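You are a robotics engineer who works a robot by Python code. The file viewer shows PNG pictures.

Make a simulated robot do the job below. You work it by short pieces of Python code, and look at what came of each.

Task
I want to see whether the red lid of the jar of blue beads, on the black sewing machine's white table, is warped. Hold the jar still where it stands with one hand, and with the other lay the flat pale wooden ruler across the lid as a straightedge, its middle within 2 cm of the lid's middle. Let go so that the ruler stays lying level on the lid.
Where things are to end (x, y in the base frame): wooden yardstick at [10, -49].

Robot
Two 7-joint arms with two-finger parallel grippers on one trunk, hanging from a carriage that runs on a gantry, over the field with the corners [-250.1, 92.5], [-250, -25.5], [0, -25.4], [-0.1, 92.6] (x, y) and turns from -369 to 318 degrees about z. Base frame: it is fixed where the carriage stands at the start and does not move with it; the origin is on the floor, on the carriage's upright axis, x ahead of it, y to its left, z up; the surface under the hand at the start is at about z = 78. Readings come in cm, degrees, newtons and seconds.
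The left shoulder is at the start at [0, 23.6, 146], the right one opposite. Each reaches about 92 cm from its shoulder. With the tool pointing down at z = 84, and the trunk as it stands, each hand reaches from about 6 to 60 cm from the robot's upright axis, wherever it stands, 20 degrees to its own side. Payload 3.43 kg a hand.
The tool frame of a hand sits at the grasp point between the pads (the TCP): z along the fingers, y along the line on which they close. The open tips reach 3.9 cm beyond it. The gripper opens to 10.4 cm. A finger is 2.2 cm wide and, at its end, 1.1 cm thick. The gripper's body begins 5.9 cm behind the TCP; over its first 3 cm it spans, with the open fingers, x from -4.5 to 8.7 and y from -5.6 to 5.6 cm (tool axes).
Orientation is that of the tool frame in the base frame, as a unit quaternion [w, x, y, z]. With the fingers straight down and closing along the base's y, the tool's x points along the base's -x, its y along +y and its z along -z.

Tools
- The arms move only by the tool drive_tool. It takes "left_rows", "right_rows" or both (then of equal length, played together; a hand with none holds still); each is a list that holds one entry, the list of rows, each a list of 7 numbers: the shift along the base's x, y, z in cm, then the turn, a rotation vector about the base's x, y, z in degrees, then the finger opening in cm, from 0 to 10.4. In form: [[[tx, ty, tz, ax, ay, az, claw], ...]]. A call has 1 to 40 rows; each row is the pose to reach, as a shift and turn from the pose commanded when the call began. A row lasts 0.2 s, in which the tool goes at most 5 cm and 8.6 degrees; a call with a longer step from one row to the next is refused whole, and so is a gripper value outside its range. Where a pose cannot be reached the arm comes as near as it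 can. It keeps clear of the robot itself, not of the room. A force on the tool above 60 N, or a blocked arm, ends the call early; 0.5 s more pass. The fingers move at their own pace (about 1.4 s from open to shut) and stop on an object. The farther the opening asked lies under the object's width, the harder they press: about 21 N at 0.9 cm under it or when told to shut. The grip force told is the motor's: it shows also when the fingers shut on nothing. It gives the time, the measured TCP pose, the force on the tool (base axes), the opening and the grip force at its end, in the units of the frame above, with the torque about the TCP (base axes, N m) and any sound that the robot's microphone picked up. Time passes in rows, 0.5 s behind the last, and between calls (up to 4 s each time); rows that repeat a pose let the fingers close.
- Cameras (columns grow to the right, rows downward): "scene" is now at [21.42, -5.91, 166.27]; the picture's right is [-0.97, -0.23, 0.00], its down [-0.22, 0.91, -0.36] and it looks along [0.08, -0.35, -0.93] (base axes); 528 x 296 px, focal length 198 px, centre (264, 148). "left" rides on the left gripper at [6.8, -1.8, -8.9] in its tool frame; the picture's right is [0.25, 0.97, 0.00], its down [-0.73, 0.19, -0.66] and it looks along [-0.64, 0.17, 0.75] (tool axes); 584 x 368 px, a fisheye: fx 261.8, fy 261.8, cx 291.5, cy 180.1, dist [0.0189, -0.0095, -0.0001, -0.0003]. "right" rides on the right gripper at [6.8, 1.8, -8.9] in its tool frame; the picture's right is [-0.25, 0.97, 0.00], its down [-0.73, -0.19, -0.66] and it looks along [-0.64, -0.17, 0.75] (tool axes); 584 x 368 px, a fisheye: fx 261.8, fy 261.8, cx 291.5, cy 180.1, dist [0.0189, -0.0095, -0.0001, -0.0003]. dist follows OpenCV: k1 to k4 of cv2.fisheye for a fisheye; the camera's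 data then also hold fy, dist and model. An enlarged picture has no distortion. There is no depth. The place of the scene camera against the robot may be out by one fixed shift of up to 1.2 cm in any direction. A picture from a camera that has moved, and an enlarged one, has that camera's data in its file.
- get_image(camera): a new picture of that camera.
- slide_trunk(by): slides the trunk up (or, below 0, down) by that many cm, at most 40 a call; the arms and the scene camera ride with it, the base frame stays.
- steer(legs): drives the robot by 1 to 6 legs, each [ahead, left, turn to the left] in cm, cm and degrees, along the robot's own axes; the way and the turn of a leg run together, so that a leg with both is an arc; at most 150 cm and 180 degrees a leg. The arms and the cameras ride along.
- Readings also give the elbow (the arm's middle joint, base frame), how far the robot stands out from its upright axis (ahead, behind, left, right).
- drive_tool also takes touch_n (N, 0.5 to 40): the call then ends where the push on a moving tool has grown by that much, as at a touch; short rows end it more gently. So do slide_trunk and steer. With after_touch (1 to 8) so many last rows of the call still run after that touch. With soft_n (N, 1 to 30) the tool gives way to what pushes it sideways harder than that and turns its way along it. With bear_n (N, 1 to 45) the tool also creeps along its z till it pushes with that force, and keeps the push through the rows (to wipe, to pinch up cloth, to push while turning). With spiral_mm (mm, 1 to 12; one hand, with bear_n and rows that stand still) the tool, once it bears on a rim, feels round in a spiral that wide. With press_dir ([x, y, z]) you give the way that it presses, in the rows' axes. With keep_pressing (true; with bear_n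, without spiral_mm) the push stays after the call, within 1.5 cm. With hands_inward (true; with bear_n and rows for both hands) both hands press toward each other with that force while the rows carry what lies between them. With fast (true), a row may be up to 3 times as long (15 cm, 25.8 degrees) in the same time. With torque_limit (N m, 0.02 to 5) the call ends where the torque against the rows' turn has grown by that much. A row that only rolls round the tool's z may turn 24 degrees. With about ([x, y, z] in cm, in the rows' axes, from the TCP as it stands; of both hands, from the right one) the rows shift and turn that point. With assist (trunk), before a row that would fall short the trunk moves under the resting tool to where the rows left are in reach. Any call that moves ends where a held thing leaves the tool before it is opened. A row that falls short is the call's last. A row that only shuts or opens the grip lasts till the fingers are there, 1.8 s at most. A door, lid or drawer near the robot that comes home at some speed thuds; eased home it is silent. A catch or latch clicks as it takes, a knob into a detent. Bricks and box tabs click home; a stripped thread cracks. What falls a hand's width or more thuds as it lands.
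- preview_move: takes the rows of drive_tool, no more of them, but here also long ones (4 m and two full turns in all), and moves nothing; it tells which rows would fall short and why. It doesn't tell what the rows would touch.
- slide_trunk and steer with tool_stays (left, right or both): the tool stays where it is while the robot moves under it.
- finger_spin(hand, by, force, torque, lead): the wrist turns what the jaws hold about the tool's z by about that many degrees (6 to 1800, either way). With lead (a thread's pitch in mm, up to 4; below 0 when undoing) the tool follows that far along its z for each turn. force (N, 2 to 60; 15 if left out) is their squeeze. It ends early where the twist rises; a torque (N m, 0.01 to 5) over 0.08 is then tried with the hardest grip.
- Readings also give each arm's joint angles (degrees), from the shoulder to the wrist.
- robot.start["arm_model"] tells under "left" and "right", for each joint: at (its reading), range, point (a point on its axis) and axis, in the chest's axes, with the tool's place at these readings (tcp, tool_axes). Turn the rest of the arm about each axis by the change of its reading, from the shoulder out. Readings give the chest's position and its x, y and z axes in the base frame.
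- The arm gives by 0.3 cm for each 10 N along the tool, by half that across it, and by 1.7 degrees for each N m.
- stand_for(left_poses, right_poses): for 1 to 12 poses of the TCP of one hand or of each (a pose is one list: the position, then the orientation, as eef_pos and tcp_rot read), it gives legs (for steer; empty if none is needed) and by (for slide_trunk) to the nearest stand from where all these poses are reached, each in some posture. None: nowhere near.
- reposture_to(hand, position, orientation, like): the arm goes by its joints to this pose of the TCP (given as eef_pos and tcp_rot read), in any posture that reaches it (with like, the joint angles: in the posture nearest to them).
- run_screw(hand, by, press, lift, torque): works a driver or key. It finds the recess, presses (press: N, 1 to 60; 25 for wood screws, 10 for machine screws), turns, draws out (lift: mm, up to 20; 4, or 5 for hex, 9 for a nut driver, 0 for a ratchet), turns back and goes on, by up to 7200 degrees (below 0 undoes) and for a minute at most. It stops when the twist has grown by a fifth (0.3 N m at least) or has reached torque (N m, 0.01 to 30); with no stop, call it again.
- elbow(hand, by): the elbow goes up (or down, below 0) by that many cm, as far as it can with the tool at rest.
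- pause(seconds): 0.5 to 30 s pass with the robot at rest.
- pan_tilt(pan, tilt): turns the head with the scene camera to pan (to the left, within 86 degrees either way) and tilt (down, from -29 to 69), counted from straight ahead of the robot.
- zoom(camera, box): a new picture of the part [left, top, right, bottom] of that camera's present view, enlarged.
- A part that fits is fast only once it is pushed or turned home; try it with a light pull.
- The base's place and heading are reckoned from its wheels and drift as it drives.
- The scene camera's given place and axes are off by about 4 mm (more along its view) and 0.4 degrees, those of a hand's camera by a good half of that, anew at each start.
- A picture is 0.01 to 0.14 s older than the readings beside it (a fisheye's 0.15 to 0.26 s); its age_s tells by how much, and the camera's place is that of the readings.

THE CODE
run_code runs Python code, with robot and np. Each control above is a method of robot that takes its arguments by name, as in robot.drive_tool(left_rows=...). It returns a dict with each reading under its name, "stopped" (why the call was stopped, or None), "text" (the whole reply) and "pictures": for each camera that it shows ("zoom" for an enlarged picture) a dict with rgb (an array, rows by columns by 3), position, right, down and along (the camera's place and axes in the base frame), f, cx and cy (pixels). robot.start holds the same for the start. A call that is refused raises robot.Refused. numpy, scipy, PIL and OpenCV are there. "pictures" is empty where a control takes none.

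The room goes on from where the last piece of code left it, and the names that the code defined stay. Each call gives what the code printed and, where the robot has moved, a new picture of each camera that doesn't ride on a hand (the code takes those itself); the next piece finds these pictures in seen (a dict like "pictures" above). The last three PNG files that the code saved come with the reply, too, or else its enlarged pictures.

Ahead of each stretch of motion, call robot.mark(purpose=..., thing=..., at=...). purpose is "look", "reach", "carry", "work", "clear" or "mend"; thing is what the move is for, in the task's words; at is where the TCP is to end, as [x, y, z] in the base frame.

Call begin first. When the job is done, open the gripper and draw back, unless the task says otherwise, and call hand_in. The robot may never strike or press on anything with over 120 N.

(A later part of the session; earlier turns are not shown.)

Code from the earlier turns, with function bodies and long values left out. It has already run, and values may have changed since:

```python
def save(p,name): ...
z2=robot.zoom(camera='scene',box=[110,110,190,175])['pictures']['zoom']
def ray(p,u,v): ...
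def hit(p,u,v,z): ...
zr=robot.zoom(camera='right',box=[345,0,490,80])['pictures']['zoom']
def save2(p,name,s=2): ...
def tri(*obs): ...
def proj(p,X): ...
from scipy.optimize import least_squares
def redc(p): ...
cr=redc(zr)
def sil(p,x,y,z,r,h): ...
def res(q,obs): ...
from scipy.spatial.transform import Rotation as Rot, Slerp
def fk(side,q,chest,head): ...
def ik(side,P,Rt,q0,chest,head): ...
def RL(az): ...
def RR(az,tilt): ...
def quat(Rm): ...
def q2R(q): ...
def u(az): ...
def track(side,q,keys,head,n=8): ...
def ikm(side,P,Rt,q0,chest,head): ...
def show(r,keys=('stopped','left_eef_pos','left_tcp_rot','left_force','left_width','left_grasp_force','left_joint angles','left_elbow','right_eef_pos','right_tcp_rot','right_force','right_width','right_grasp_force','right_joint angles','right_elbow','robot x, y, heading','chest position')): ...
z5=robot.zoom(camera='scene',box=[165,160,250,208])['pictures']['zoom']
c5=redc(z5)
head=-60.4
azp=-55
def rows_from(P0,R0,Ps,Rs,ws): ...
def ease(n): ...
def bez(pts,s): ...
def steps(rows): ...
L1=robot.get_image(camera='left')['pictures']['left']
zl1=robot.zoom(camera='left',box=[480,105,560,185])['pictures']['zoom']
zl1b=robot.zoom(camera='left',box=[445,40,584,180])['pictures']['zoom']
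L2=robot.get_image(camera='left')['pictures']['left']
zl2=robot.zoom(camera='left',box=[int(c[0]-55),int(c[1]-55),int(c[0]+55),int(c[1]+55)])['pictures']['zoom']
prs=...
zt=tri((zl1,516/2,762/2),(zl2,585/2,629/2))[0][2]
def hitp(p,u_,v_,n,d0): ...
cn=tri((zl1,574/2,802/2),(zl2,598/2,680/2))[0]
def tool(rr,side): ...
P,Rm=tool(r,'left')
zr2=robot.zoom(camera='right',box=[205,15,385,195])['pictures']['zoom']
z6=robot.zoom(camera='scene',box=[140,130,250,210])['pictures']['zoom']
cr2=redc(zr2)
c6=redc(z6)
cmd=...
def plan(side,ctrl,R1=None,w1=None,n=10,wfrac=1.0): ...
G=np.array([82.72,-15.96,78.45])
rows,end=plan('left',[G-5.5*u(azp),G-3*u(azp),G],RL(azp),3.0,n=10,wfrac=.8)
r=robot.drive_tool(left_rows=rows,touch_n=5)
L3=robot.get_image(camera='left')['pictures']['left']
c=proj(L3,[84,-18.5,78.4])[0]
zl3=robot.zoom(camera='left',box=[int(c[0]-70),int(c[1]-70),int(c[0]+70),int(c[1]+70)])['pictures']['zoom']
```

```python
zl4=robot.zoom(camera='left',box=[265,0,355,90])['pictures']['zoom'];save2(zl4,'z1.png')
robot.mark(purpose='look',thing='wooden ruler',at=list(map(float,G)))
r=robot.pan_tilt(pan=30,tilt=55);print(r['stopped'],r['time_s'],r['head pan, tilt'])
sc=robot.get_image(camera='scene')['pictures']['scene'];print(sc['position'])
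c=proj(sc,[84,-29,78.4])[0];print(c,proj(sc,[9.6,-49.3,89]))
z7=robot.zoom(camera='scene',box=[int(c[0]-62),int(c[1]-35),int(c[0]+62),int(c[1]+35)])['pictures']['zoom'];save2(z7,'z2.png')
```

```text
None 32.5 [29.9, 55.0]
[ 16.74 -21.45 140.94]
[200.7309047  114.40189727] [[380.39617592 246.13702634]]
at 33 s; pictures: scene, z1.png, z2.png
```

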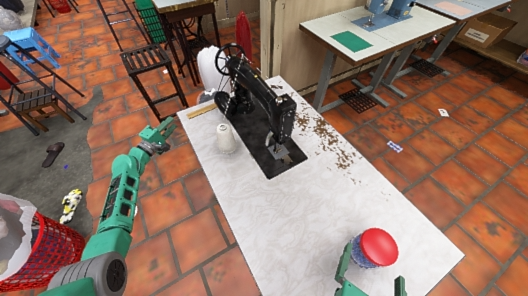

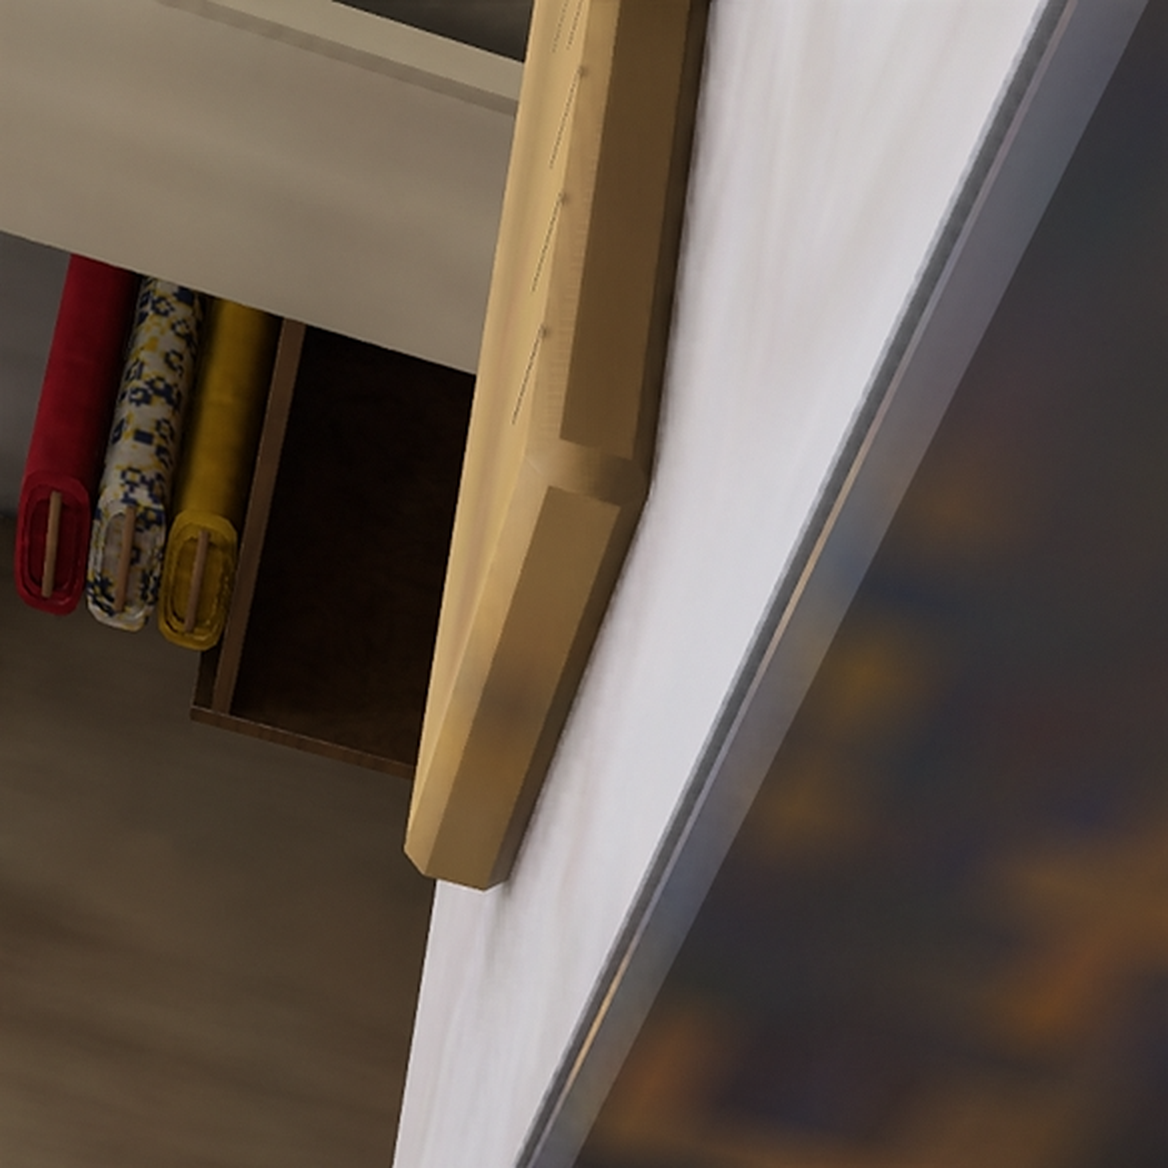

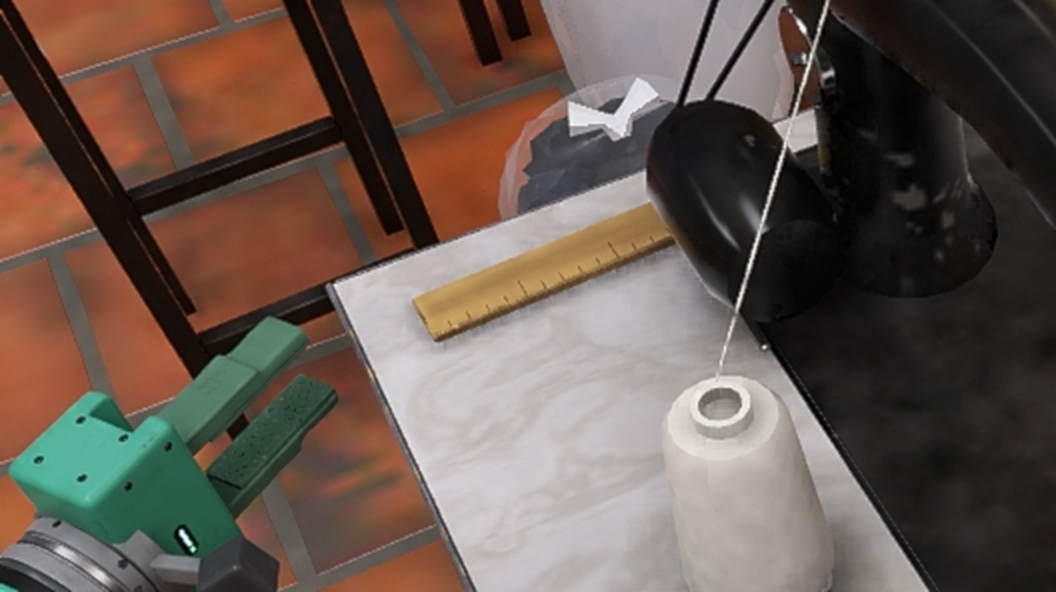

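```python
# ruler frame: s along from near end, t across (+ toward +x), top face
mp={'t1i':(1,-.91),'t1o':(1,-1.5),'t2i':(2,-.91),'t2o':(2,-1.5),'t3i':(3,-.91),'t3o':(3,-1.5),'cf':(.15,1.46),'cn':(.12,-1.45),'t5i':(5,-.23),'t10i':(10,-.23)}
ob=[(zl4,'t1i',513,423),(zl4,'t1o',543,328),(zl4,'t2i',533,291),(zl4,'t2o',563,196),(zl4,'t3i',551,167),(zl4,'t3o',581,68),(zl4,'cf',405,850)]
def rp(q,s_,t_): return np.array([q[0],q[1],q[3]])+s_*u(q[2])+t_*u(q[2]+90)
def f(q): return np.concatenate([proj(p,rp(q,*mp[k]))[0]-[a/2,b/2] for p,k,a,b in ob]+[[(q[3]-78.82)*50]])
s=least_squares(f,[84,-23.5,-88,78.82]);print(s.x,np.std(s.fun));rq=s.x
print('table corner',hit(z7,328/2,285/2,78.02))
print([hit(z7,a/2,b/2,78.82).round(2) for a,b in [(413,298),(434,332),(519,280),(609,241),(650,203)]])
print('motor', tri((z7,690/2,130/2),(z2,265,30)), tri((z7,795/2,265/2),(z2,368,55)))
print('motor near side rays',[hit(L1,a/2,b/2,zz).round(1) for a,b in [(985,68)] for zz in (82,86,90)],[hit(z7,665/2,220/2,zz).round(1) for zz in (82,86,90)])
save2(zl1b,'z1.png')
def RT(az,t): return RR(az,t)@np.diag([-1,-1,1])
qLc=np.array(r['left_joint angles']);qRc=np.array(r['right_joint angles']);c0=np.array(r['chest position'])
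J=np.array([9.5,-49.3,0])
for hd,dy,tl,rd in [(-80,-5,50,-140),(-85,-4,50,-145),(-85,-4,45,-145)]:
    print(hd,dy,tl,rd);c1=c0+[0,dy,0]
    qa=qLc;qb=qRc
    for s_ in np.linspace(0,1,6):
        qa,e=ik('left',cmd['left'][0],cmd['left'][1],qa,c0+(c1-c0)*s_,head+(hd-head)*s_);qb,e2=ik('right',cmd['right'][0],cmd['right'][1],qb,c0+(c1-c0)*s_,head+(hd-head)*s_)
    print(qa.round(0),fk('left',qa,c1,hd)[2][3].round(0),qb.round(0),fk('right',qb,c1,hd)[2][3].round(0))
    Rg=RT(rq[2],tl);G2=rp(rq,8.5,0)-3.6*Rg[:,2];Rp=RT(rd,tl);PL=J+[0,0,89.9]-1.5*u(rd)-3.6*Rp[:,2]
    track('left',qa,[(cmd['left'][0],cmd['left'][1],c1),(G2+[0,4,5],Rg,c1),(G2,Rg,c1),(G2+[0,9,2],Rg,c1),(np.array([55,-12,98.]),RT(-110,tl),c1),(PL+[0,0,3],Rp,c1),(PL,Rp,c1),(PL-10*Rp[:,2],Rp,c1)],hd)
```

```text
[ 83.91913793 -23.77968371 -87.59196844  78.88181393] 1.0550904274508315
table corner [ 90.88812185 -20.11390907  78.02      ]
[array([ 86.81, -23.62,  78.82]), array([ 83.95, -23.79,  78.82]), array([ 85.28, -28.76,  78.82]), array([ 85.63, -33.84,  78.82]), array([ 87.25, -36.82,  78.82])]
motor (array([ 83.84, -39.14,  85.42]), [0.2, 0.2]) (array([ 73.13, -39.55,  84.63]), [0.11, 0.11])
motor near side rays [array([ 81.7, -36.3,  82. ]), array([ 79.7, -31.9,  86. ]), array([ 77.7, -27.5,  90. ])] [array([ 82.1, -36.2,  82. ]), array([ 77.7, -35.2,  86. ]), array([ 73.2, -34.2,  90. ])]
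-80 -5 50 -140
[ 83.  12.   2.  67. 115. -69.   8.] [34. -0. 88.] [-44. -52.  47. 111. 129.  58.  23.] [-32.  -3.  93.]
  left [ 84. -26.  87.] q [  69.   32.   22.   48.   75. -111.  144.] err 0.00 step 21 elbow [47. -5. 99.] wrist [ 84. -12. 103.]
  left [ 84. -30.  82.] q [  66.   36.   16.   44.   69. -100.  137.] err 0.00 step 1 elbow [47. -7. 99.] wrist [ 84. -16.  98.]
  left [ 84. -21.  84.] q [  74.   30.   21.   49.   76. -112.  139.] err 0.00 step 2 elbow [46. -3. 98.] wrist [ 84.  -7. 100.]
  left [ 55. -12.  98.] q [  82.  -58.   95.   79.  120. -164.  166.] err 3.35 step 21 elbow [ 22.  -1. 100.] wrist [ 58.   0. 113.]
  left [ 12. -47.  96.] q [ -10.  -46.   87.   76.   64. -108.  172.] err 1.95 step 15 elbow [23. -3. 98.] wrist [ 23. -38. 112.]
  left [ 12. -47.  93.] q [ -10.  -46.   84.   76.   62. -104.  168.] err 0.00 step 1 elbow [23. -2. 97.] wrist [ 23. -38. 109.]
  left [ 17. -43. 100.] q [  -2.  -58.   95.   85.   73. -118.  172.] err 0.65 step 3 elbow [ 23.   0. 100.] wrist [ 28. -34. 116.]
-85 -4 50 -145
[ 89.  11.   2.  68. 115. -70.   9.] [34. -1. 88.] [-45. -48.  48. 107. 134.  56.  18.] [-30.  -1.  92.]
  left [ 84. -26.  87.] q [  75.   31.   23.   50.   76. -113.  144.] err 0.00 step 21 elbow [47. -6. 98.] wrist [ 84. -12. 103.]
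  left [ 84. -30.  82.] q [  72.   34.   16.   45.   70. -102.  137.] err 0.00 step 1 elbow [47. -7. 98.] wrist [ 84. -16.  98.]
  left [ 84. -21.  84.] q [  80.   29.   21.   50.   77. -114.  139.] err 0.00 step 2 elbow [46. -4. 97.] wrist [ 84.  -7. 100.]
  left [ 55. -12.  98.] q [  88.  -59.   95.   80.  120. -164.  164.] err 3.81 step 23 elbow [ 22.  -2. 100.] wrist [ 58.  -0. 113.]
  left [ 13. -47.  96.] q [  -4.  -41.   81.   80.   70. -115.  172.] err 2.75 step 16 elbow [24. -5. 97.] wrist [ 24. -39. 112.]
  left [ 13. -47.  93.] q [  -4.  -41.   77.   80.   68. -110.  168.] err 0.00 step 1 elbow [24. -4. 96.] wrist [ 24. -39. 109.]
  left [ 18. -43. 100.] q [   5.  -55.   95.   82.   79. -124.  172.] err 0.23 step 4 elbow [ 24.  -2. 100.] wrist [ 29. -35. 117.]
-85 -4 45 -145
[ 89.  11.   2.  68. 115. -70.   9.] [34. -1. 88.] [-45. -48.  48. 107. 134.  56.  18.] [-30.  -1.  92.]
  left [ 84. -26.  86.] q [  77.   30.   21.   50.   80. -111.  142.] err 0.00 step 20 elbow [46. -5. 98.] wrist [ 84. -11. 102.]
  left [ 84. -30.  81.] q [  73.   33.   15.   46.   74. -100.  134.] err 0.00 step 1 elbow [47. -7. 98.] wrist [ 84. -15.  97.]
  left [ 84. -21.  83.] q [  82.   29.   20.   50.   81. -112.  137.] err 0.00 step 2 elbow [46. -3. 97.] wrist [84. -6. 99.]
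  left [ 55. -12.  98.] q [  90.  -59.   95.   77.  125. -164.  165.] err 3.82 step 25 elbow [ 22.  -2. 100.] wrist [ 58.   1. 111.]
  left [ 13. -47.  95.] q [  -2.  -34.   65.   91.   75. -114.  172.] err 2.68 step 16 elbow [24. -4. 94.] wrist [ 25. -38. 111.]
  left [ 13. -47.  92.] q [  -2.  -35.   62.   91.   72. -110.  167.] err 0.00 step 1 elbow [24. -3. 93.] wrist [ 25. -38. 108.]
  left [ 19. -43. 100.] q [   8.  -49.   82.   91.   85. -124.  172.] err 0.00 step 4 elbow [23. -2. 97.] wrist [ 31. -34. 115.]
at 33 s; pictures: z1.png
```

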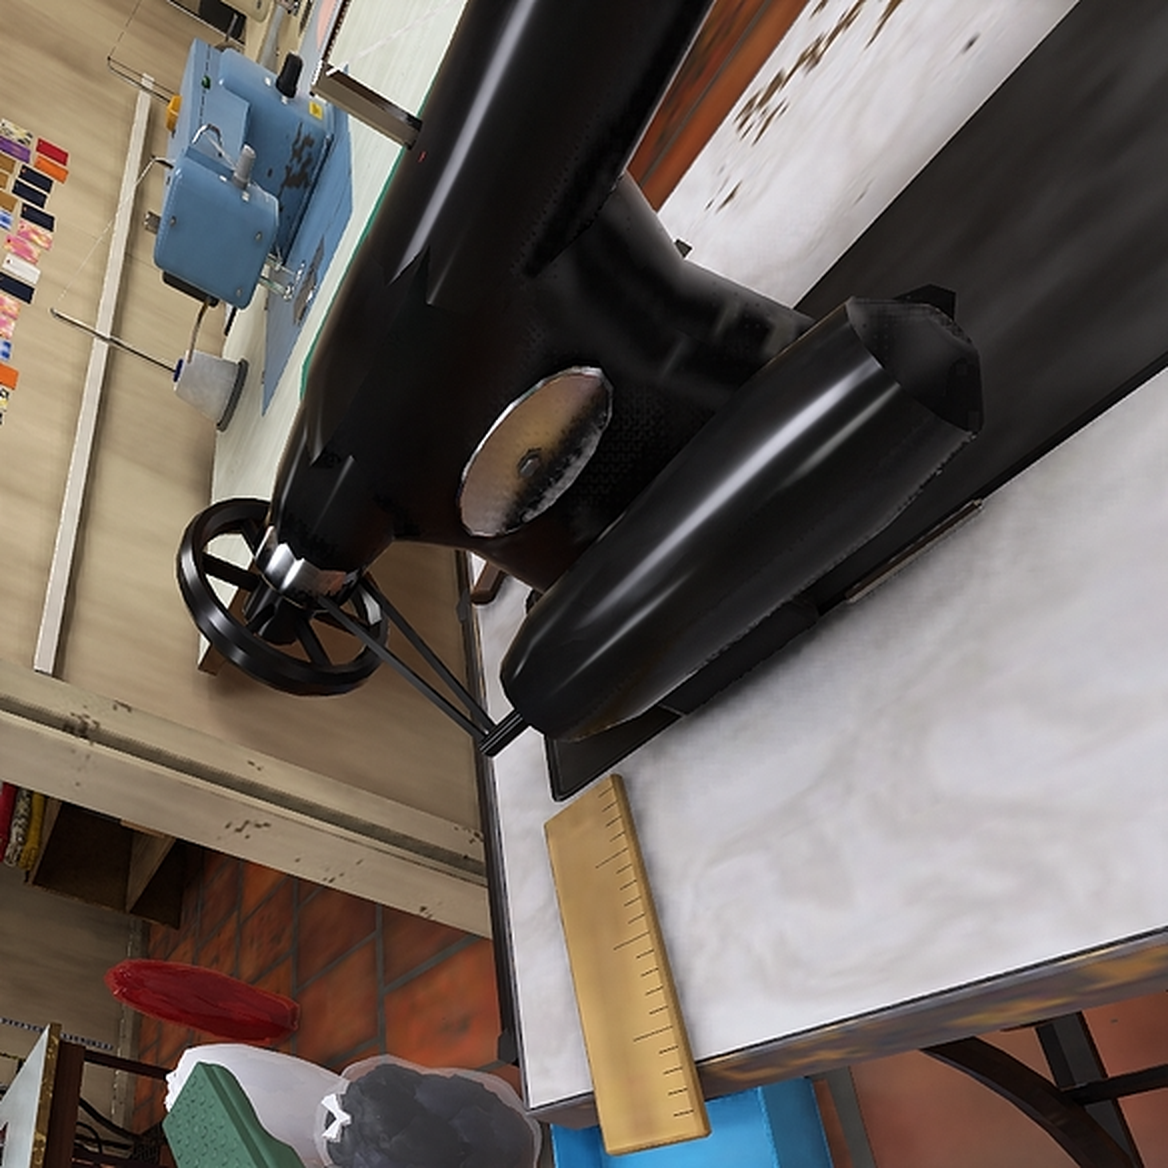

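```python
tl=42;Rg=RT(rq[2],tl)
mid=np.array([82.8,-22.5,88.0])
rows,end=plan('left',[G+[-1.5,4,3],[82,-16,89],mid],Rg,6.0,n=20)
print(steps(rows));pv=robot.preview_move(left_rows=rows)['text'];print(pv)
# tip clearance to the table along the way
P0,R0,_=cmd['left'];mn=9
for row in rows[0]:
    Rm=Rot.from_rotvec(np.radians(row[3:6])).as_matrix()@R0;P=P0+row[:3]
    for sx in(-1.1,1.1):
        for sy in(-1,1):
            X=P+Rm@[sx,sy*(row[6]/2+1.1),3.7];mn=min(mn,max(X[1]+20.1,X[2]-78.05))
print('clear',mn)
G2=rp(rq,7.5,0)-3.6*Rg[:,2]
if 'short' not in pv and mn>.3:
    robot.mark(purpose='mend',thing='wooden ruler',at=list(map(float,G2)))
    r=robot.drive_tool(left_rows=rows);cmd['left']=end;print(r['stopped'],r['left_eef_pos'],r['left_joint angles'])
    if not r['stopped']:
        r=robot.steer(legs=[[1,0,-15]],tool_stays='both');show(r)
    L4=robot.get_image(camera='left')['pictures']['left'];save2(L4,'L.png')
    c=proj(L4,rp(rq,6,0))[0]
    zl5=robot.zoom(camera='left',box=[int(c[0]-100),max(0,int(c[1]-90)),int(c[0]+100),max(0,int(c[1]-90))+200])['pictures']['zoom'];save2(zl5,'z2.png')
```

```text
(np.float64(1.02), np.float64(5.97), np.float64(5.97))
every row is in reach
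clear 0.740067104856724
None [82.62, -22.6, 87.98] [44.0, 40.8, 19.0, 36.7, 74.9, -97.2, 137.0]
time_s: 39.9
left_eef_pos: [82.8, -22.52, 87.97]
left_tcp_rot: [0.281, 0.656, -0.636, 0.293]
left_force: [0.4, 0.0, 0.2]
left_torque: [0.01, 0.0, 0.05]
left_width: 6.01
left_grasp_force: 0.2
left_joint angles: [64.4, 27.6, 27.0, 47.5, 80.8, -107.7, 142.0]
left_elbow: [45.04, 0.77, 98.17]
right_eef_pos: [6.46, -42.37, 89.58]
right_tcp_rot: [0.288, 0.711, -0.454, 0.452]
right_force: [0.0, -0.5, -0.6]
right_torque: [-0.02, 0.03, 0.03]
right_width: 10.4
right_grasp_force: 0.1
right_joint angles: [-35.2, -50.4, 47.3, 109.0, 134.2, 55.6, 18.5]
right_elbow: [-29.91, -0.58, 92.17]
trunk travel left (down, up): [-20.1, 43.9]
robot x, y, heading: [-0.09, -1.2, -75.5]
stands out: [46.8, 19.2, 84.6, 39.3]
chest position: [0.07, -0.93, 118.79]
chest axes: [[0.2519, -0.9678, -0.0002], [0.9678, 0.2519, 0.0001], [0.0, -0.0002, 1.0]]
head pan, tilt: [29.9, 55.0]
at 40 s; pictures: scene, L.png, z2.png
```

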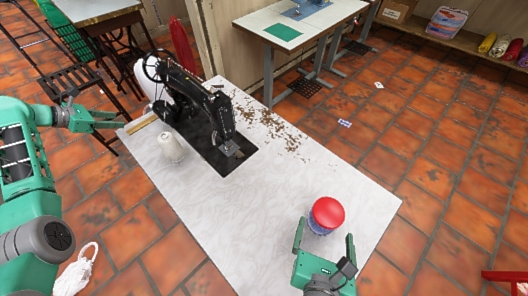

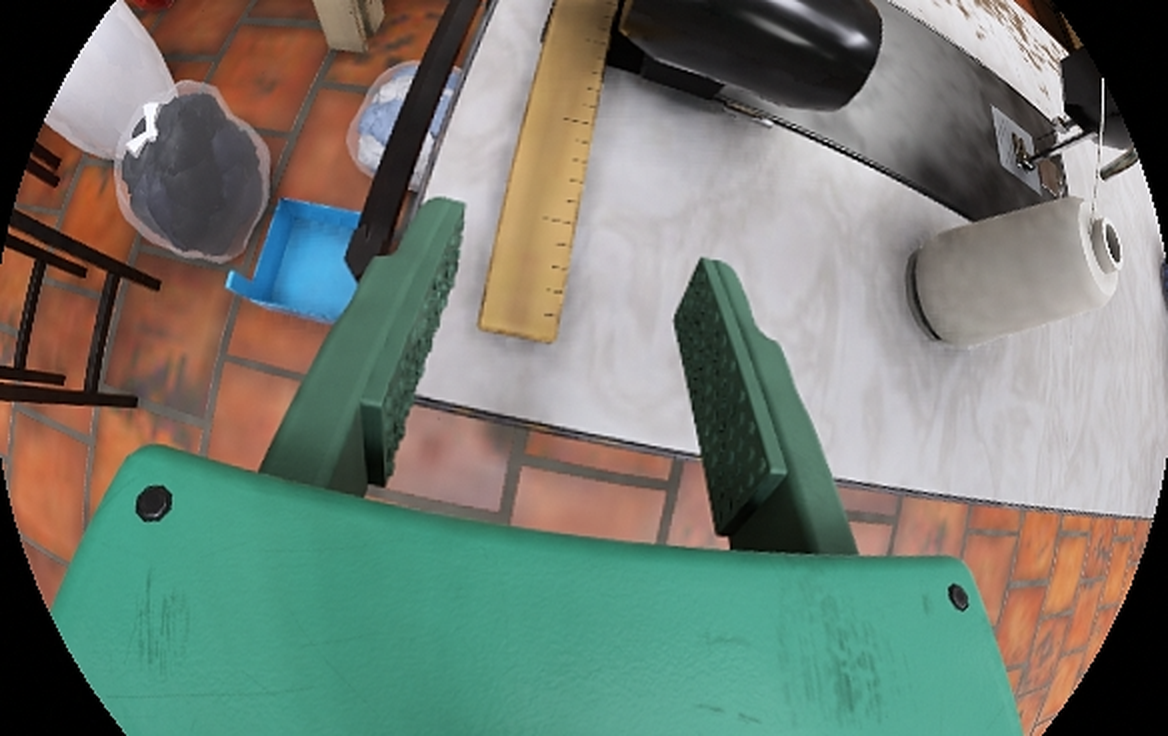

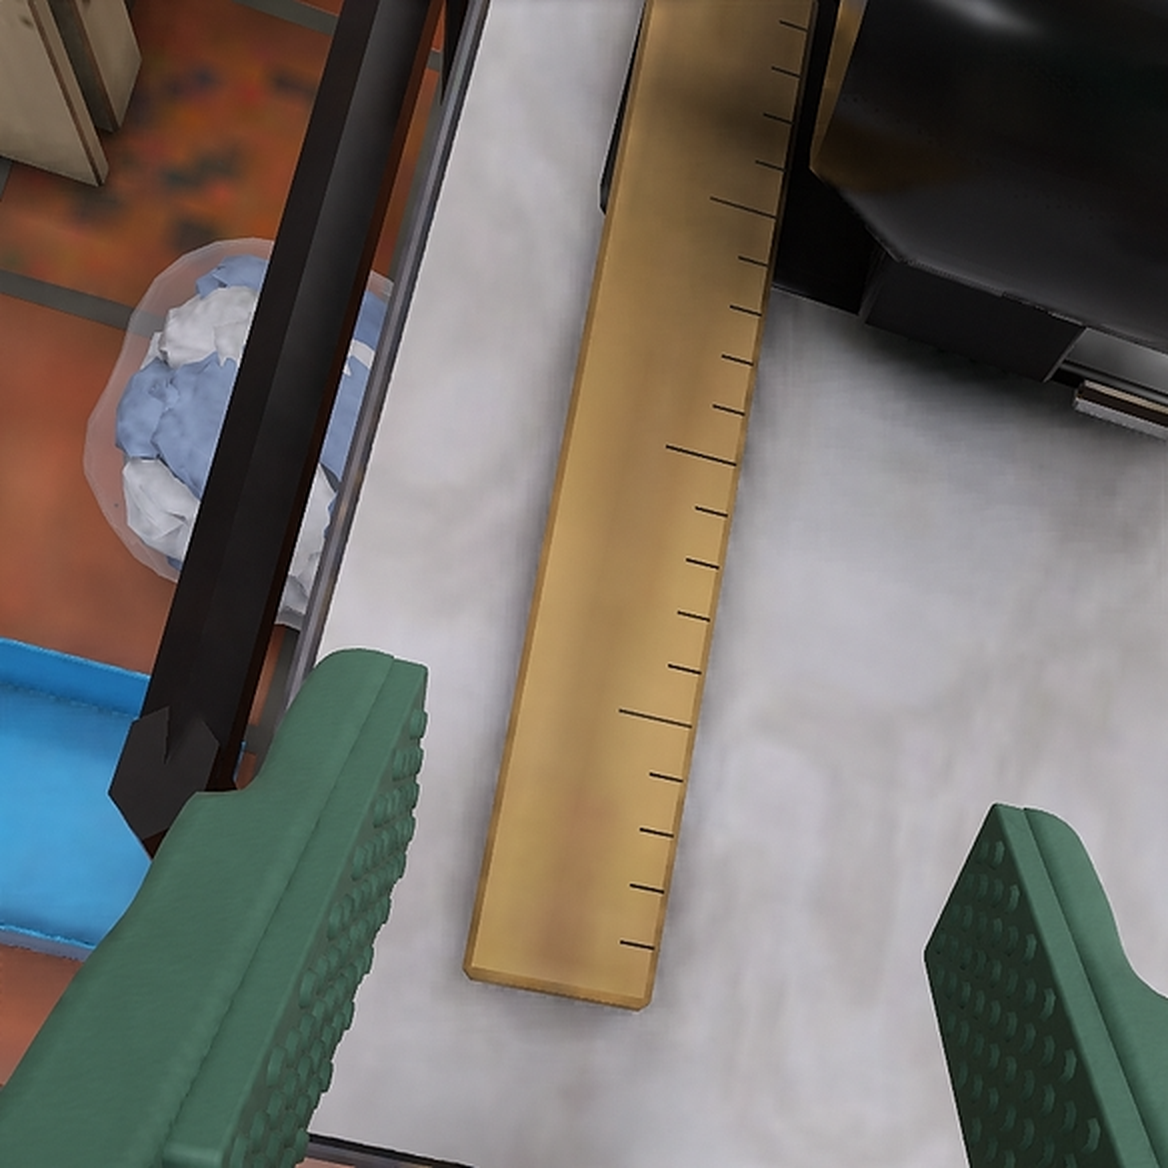

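```python
print('bar end',tri((zl5,108/2,793/2),(zl1,62/2,612/2)))
mp['t15i']=(15,-.23);mp['t15o']=(15,-1.5);mp['t10o']=(10,-1.5);mp['t5o']=(5,-1.5)
ob=[(zl5,'t1i',620,942),(zl5,'t1o',654,948),(zl5,'t5i',619,711),(zl5,'t5o',691,726),(zl5,'t10i',666,446),(zl5,'t10o',736,464),(zl5,'t15i',711,198),(zl5,'t15o',776,217)]
def f(q): return np.concatenate([proj(p,rp(q,*mp[k]))[0]-[a/2,b/2] for p,k,a,b in ob])
s=least_squares(f,rq);print(s.x,np.std(s.fun));rq=s.x
print('motor end',tri((zl5,812/2,168/2),(zl1b,575/2,738/2)))
P,Rm=tool(r,'left')
for (a,b),yy in [((995,804),3.0),((924,957),3.0)]:
    X=hitp(zl5,a/2,b/2,Rm[:,1],(P+yy*Rm[:,1])@Rm[:,1]);print((Rm.T@(X-P)).round(2))
head=-75.5;c0=np.array(r['chest position'])
cmd={'left':[np.array(r['left_eef_pos']),q2R(r['left_tcp_rot']),6.0],'right':[np.array(r['right_eef_pos']),q2R(r['right_tcp_rot']),10.4]}
for tl in (42,48):
    Rg=RT(rq[2],tl);G2=rp(rq,8.5,0)-3.6*Rg[:,2]
    rows,end=plan('left',[G2+[0,0,4],G2],Rg,5.0,n=8);print(tl,G2,robot.preview_move(left_rows=rows)['text'],ikm('left',G2,Rg,np.array(r['left_joint angles']),c0,head))
```

```text
bar end (array([ 92.83, -26.01,  74.61]), [0.14, 0.14])
[ 83.91675776 -23.5069535  -87.33238384  78.82028772] 0.25592098951632053
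motor end (array([ 82.89, -37.26,  81.66]), [0.16, 0.16])
[0.95 3.   2.83]
[-1.2   3.    2.81]
42 [ 84.18784917 -29.32532016  81.2291579 ] every row is in reach (array([ 58.61024929,  40.57237393,  12.0849107 ,  36.80088762,
        72.81614482, -89.62247244, 129.38957708]), np.float64(0.00013156888082820149))
48 [ 84.20025031 -29.5914826   81.49560909] every row is in reach (array([ 57.04415716,  41.97250449,  12.8863915 ,  36.13053052,
        67.11061236, -91.67147135, 133.92098094]), np.float64(0.00015605423205674012))
at 40 s; pictures: scene
```

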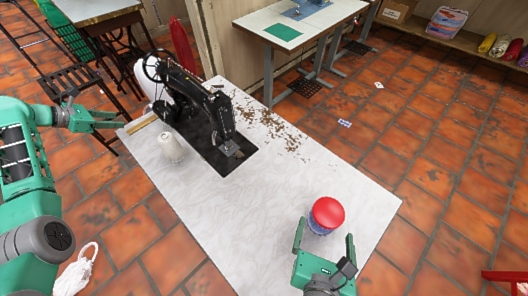

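```python
Rc=np.array([[0.2544,0.9671,0],[-0.7292,0.1918,-0.6568],[-0.6352,0.1671,0.7541]])
def dtool(p,a,b):
    o,d=ray(p,a/2,b/2);return np.array([d@p['right'],d@p['down'],d@p['along']])@Rc
for p,w,A,B,C in [(zl3,3.01,(321,535),(810,650),(711,905)),(zl5,6.01,(427,668),(995,804),(924,957)),(L2,10.4,(390,177),(764,264),(737,320))]:
  for ex in (0,.15):
    d1=dtool(p,*A);d2=dtool(p,*B);d3=dtool(p,*C)
    t=np.linalg.lstsq(np.stack([-d1,d2],1),np.array([0,w+ex,0]),rcond=None)[0];o=np.array([6.8,-1.8,-8.9])
    print(w,ex,(o+t[0]*d1).round(2),(o+t[1]*d2).round(2),(o+d3*t[1]*d2[1]/d3[1]).round(2))
```

```text
3.01 0 [ 1.38 -1.77  1.76] [1.39 1.24 1.76] [-0.58  1.24  1.74]
3.01 0.15 [ 1.11 -1.77  2.29] [1.12 1.39 2.29] [-0.95  1.39  2.27]
6.01 0 [ 1.22 -3.22  2.57] [1.24 2.79 2.58] [-0.84  2.79  2.56]
6.01 0.15 [ 1.09 -3.26  2.86] [1.1  2.9  2.87] [-1.03  2.9   2.84]
10.4 0 [ 1.14 -5.43  3.48] [1.15 4.97 3.48] [-0.81  4.97  3.36]
10.4 0.15 [ 1.06 -5.48  3.66] [1.07 5.07 3.66] [-0.92  5.07  3.54]
at 40 s; pictures: none, as the robot has not moved
```

```python
tl=42;Rg=RT(rq[2],tl)
G2=rp(rq,9.6-1.06,-0.18);G2[2]=80.45
rows,end=plan('left',[G2+[0,1.5,4],G2+[0,0,2],G2],Rg,4.6,n=12,wfrac=.7)
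robot.mark(purpose='reach',thing='wooden ruler',at=list(map(float,G2)))
r=robot.drive_tool(left_rows=rows,touch_n=3);show(r);cmd['left']=end
L5=robot.get_image(camera='left')['pictures']['left'];save2(L5,'L.png')
sc=robot.get_image(camera='scene')['pictures']['scene'];c=proj(sc,[84,-31,80])[0]
z8=robot.zoom(camera='scene',box=[int(c[0]-44),int(c[1]-25),int(c[0]+44),int(c[1]+25)])['pictures']['zoom'];save2(z8,'z2.png')
```

```text
time_s: 45.8
left_eef_pos: [84.02, -32.05, 80.73]
left_tcp_rot: [0.281, 0.661, -0.63, 0.294]
left_force: [-0.5, 0.5, -0.2]
left_torque: [0.02, 0.01, 0.01]
left_width: 4.61
left_grasp_force: 0.0
left_joint angles: [56.2, 43.9, 11.5, 31.4, 71.2, -85.1, 127.3]
left_elbow: [47.98, -3.55, 101.13]
right_eef_pos: [6.45, -42.41, 89.58]
right_tcp_rot: [0.289, 0.711, -0.455, 0.452]
right_force: [-0.3, -0.2, 0.0]
right_torque: [-0.01, 0.01, -0.01]
right_width: 10.4
right_grasp_force: 0.0
right_joint angles: [-35.2, -50.4, 47.3, 109.0, 134.2, 55.6, 18.4]
right_elbow: [-29.91, -0.58, 92.17]
left joints allow a turn about the tool's z of: [300.0, -50.0]
trunk travel left (down, up): [-20.1, 43.9]
robot x, y, heading: [-0.09, -1.21, -75.5]
stands out: [54.7, 19.2, 83.4, 39.3]
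chest position: [0.07, -0.96, 118.79]
chest axes: [[0.2518, -0.9678, 0.0], [0.9678, 0.2518, 0.0], [0.0, 0.0, 1.0]]
head pan, tilt: [29.9, 55.0]
stopped in row 12 (left hand): the force on the tool changed by as much as was asked; the commanded pose now lies on the row's line, as far along as the tool got
at 46 s; pictures: scene, L.png, z2.png
```

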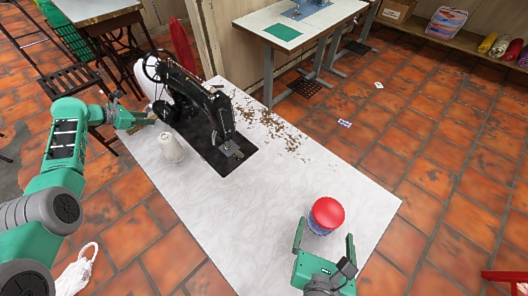

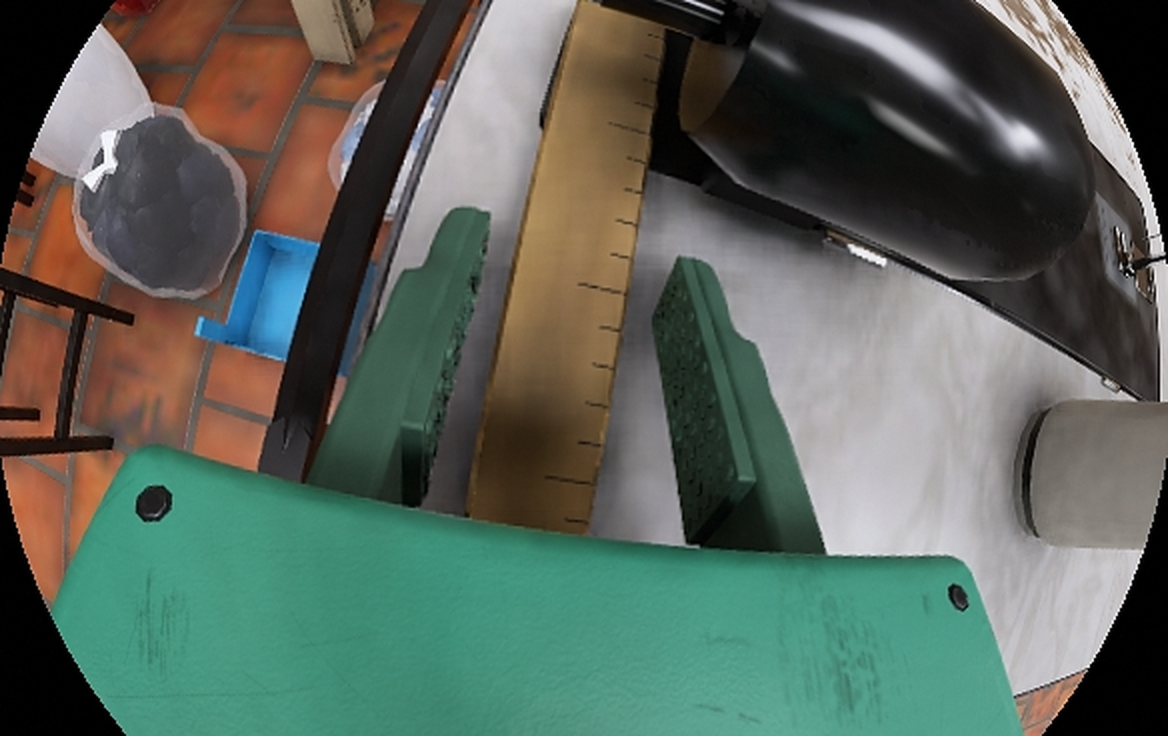

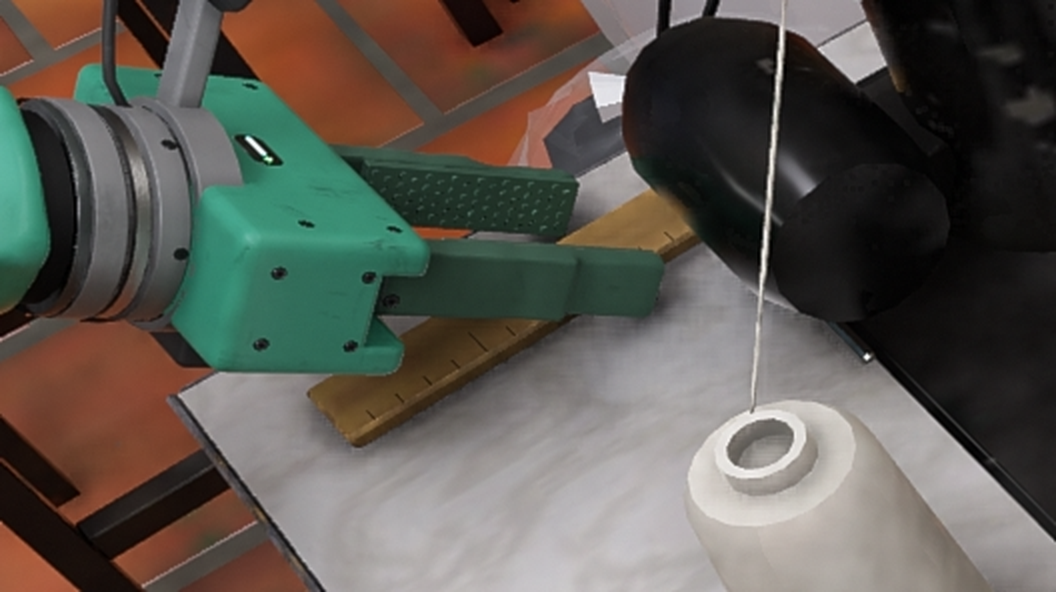

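```python
r=robot.drive_tool(left_rows=[[[0,0,dz,0,0,0,2.1] for dz in (0,-.03,-.08,-.14,-.14)]]);print(r['stopped'],r['left_eef_pos'],r['left_width'],r['left_grasp_force'],r['left_force'])
cmd['left']=[np.array(r['left_eef_pos']),Rg,2.1];Pgr,Rgr=tool(r,'left')
zg=robot.zoom(camera='left',box=[170,30,400,260])['pictures']['zoom'];save2(zg,'z1.png')
if 2.7<r['left_width']<3.4:
    P0=cmd['left'][0];E=P0+[-3,13,4]
    rows,end=plan('left',[P0+[0,1,1.5],P0+[-.4,9,1.2],E],n=8)
    robot.mark(purpose='carry',thing='wooden ruler',at=[10.5,-48.3,92])
    r=robot.drive_tool(left_rows=rows);show(r);cmd['left']=end
zg2=robot.zoom(camera='left',box=[170,30,400,260])['pictures']['zoom'];save2(zg2,'z2.png')
```

```text
None [84.03, -32.05, 80.69] 3.21 21.7 [-1.1, -0.3, 2.8]
time_s: 49.8
left_eef_pos: [81.03, -18.96, 84.64]
left_tcp_rot: [0.28, 0.661, -0.631, 0.294]
left_force: [0.6, 0.3, -0.3]
left_torque: [0.02, 0.02, -0.02]
left_width: 3.21
left_grasp_force: 20.8
left_joint angles: [67.5, 19.6, 30.6, 49.9, 81.4, -108.0, 139.2]
left_elbow: [42.85, 2.42, 95.78]
right_eef_pos: [6.43, -42.39, 89.58]
right_tcp_rot: [0.289, 0.711, -0.455, 0.452]
right_force: [-0.5, 1.1, -0.3]
right_torque: [0.04, -0.02, 0.0]
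right_width: 10.4
right_grasp_force: 0.1
right_joint angles: [-35.2, -50.4, 47.3, 109.0, 134.2, 55.6, 18.4]
right_elbow: [-29.91, -0.58, 92.17]
left joints allow a turn about the tool's z of: [310.0, -40.0]
trunk travel left (down, up): [-20.1, 43.9]
robot x, y, heading: [-0.1, -1.21, -75.5]
stands out: [46.8, 19.2, 83.7, 39.3]
chest position: [0.06, -0.94, 118.79]
chest axes: [[0.2517, -0.9678, -0.0001], [0.9678, 0.2517, 0.0], [0.0001, -0.0001, 1.0]]
head pan, tilt: [29.9, 55.0]
at 50 s; pictures: scene, z1.png, z2.png
```

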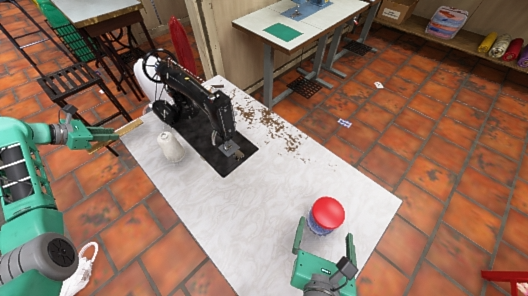

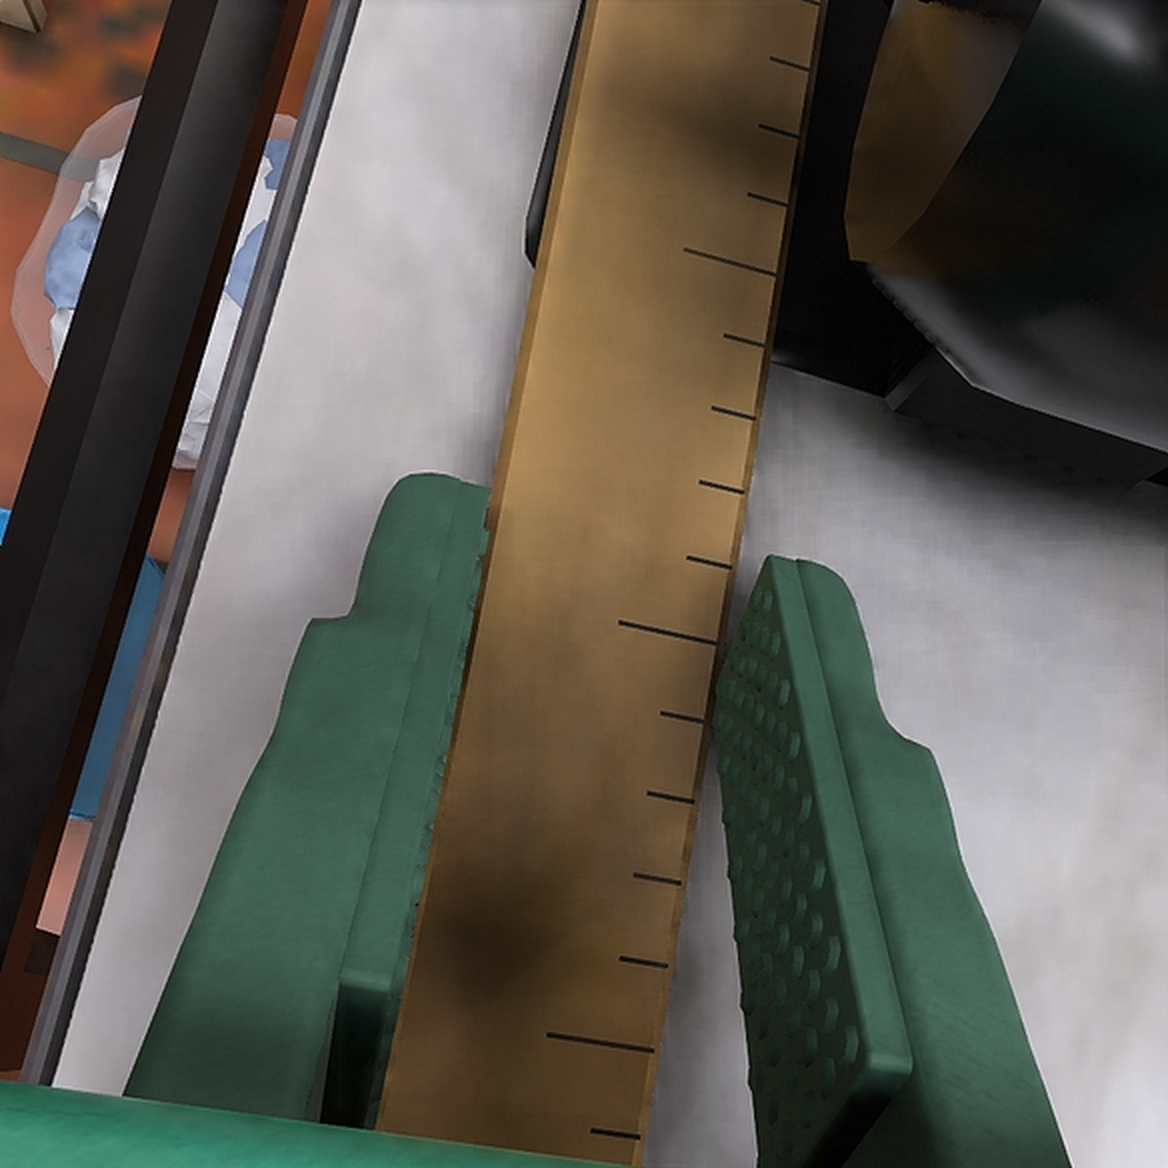

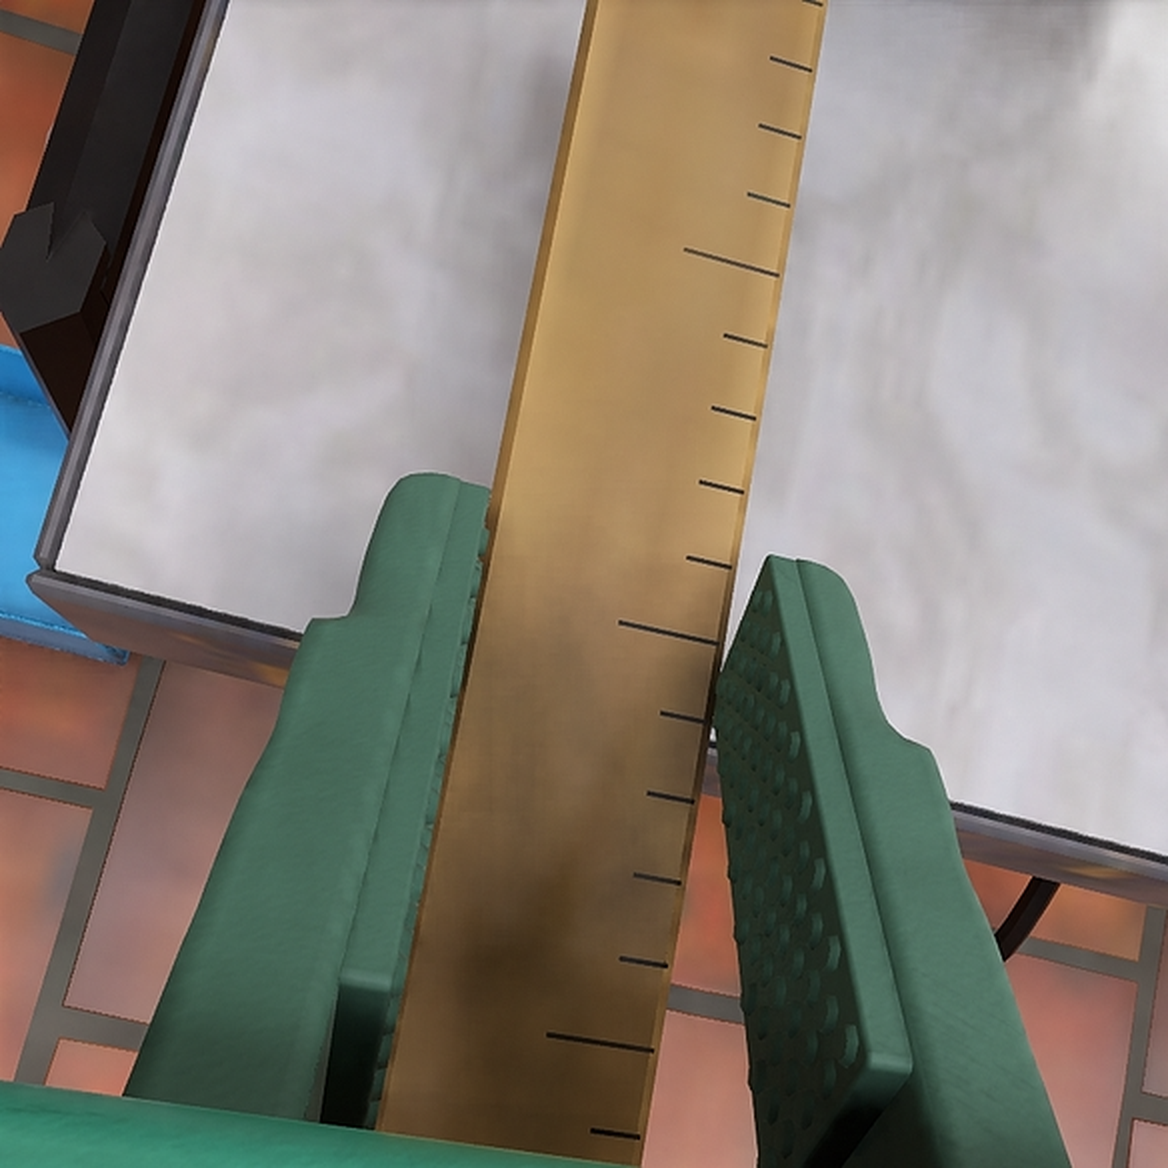

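```python
R3=robot.get_image(camera='right')['pictures']['right']
zr3=robot.zoom(camera='right',box=[185,15,405,205])['pictures']['zoom'];save2(zr3,'z1.png');cr3=redc(zr3)
for zz in (88.7,89.0,89.3):
    s=least_squares(lambda q:res([q[0],q[1],zz,q[2],q[3]],[(zr3,cr3,1)]),[10,-49,4.1,1.4],diff_step=1e-3);print(zz,s.x,np.std(s.fun))
Rc_l=Rc;Rc=np.array([[-0.2544,0.9671,0],[-0.7292,-0.1918,-0.6568],[-0.6352,-0.1671,0.7541]])
d1=dtool(zr2,50,778);d2=dtool(zr2,1126,522);t=np.linalg.lstsq(np.stack([-d1,d2],1),np.array([0,10.55,0]),rcond=None)[0];o=np.array([6.8,1.8,-8.9]);print((o+t[0]*d1).round(2),(o+t[1]*d2).round(2))
s=least_squares(lambda q:res([q[0],q[1],89,q[2],q[3]],[(zr2,cr2,1)]),[10,-49,4.1,1.4],diff_step=1e-3);print('before',s.x)
for a,b in [(948,545),(940,850),(283,757),(440,960)]:
    o,d=ray(zr2,a/2,b/2);v=s.x[:2]-o[:2];tt=v@d[:2]/(d[:2]@d[:2]);X=o+tt*d;print('body r',np.linalg.norm(X[:2]-s.x[:2]).round(2),'z',X[2].round(1))
sc=robot.get_image(camera='scene')['pictures']['scene']
z9=robot.zoom(camera='scene',box=[130,40,300,180])['pictures']['zoom'];save2(z9,'z2.png')
rd=-138;Rp=RT(rd,tl);PL=J+[0,0,89+2.67]-1.45*u(rd)
for ctrl in ([[60,-12,92],[36,-18,96],[36,-42,97],PL+[0,0,2.5]],[[58,-12,88],[40,-22,90],[36,-44,97],PL+[0,0,2.5]]):
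    rows,end=plan('left',ctrl,Rp,n=26);print(steps(rows),robot.preview_move(left_rows=rows)['text'])
```

```text
88.7 [  9.43519712 -49.53454785   4.14144619   1.54443132] 0.8194214565760514
89.0 [  9.2483477  -49.22782833   4.02756446   1.50197601] 0.819423222093121
89.3 [  9.06149408 -48.92110182   3.9136851    1.4594996 ] 0.8194217665295763
[ 1.25 -5.    3.91] [1.14 5.55 3.86]
before [  9.25261214 -49.13430694   3.98352814   1.48243825]
body r 4.2 z 86.7
body r 4.2 z 80.2
body r 4.25 z 87.0
body r 4.03 z 81.4
(np.float64(3.82), np.float64(2.58), np.float64(2.58)) every row is in reach
(np.float64(3.85), np.float64(2.58), np.float64(2.58)) every row is in reach
at 50 s; pictures: scene, z1.png, z2.png
```

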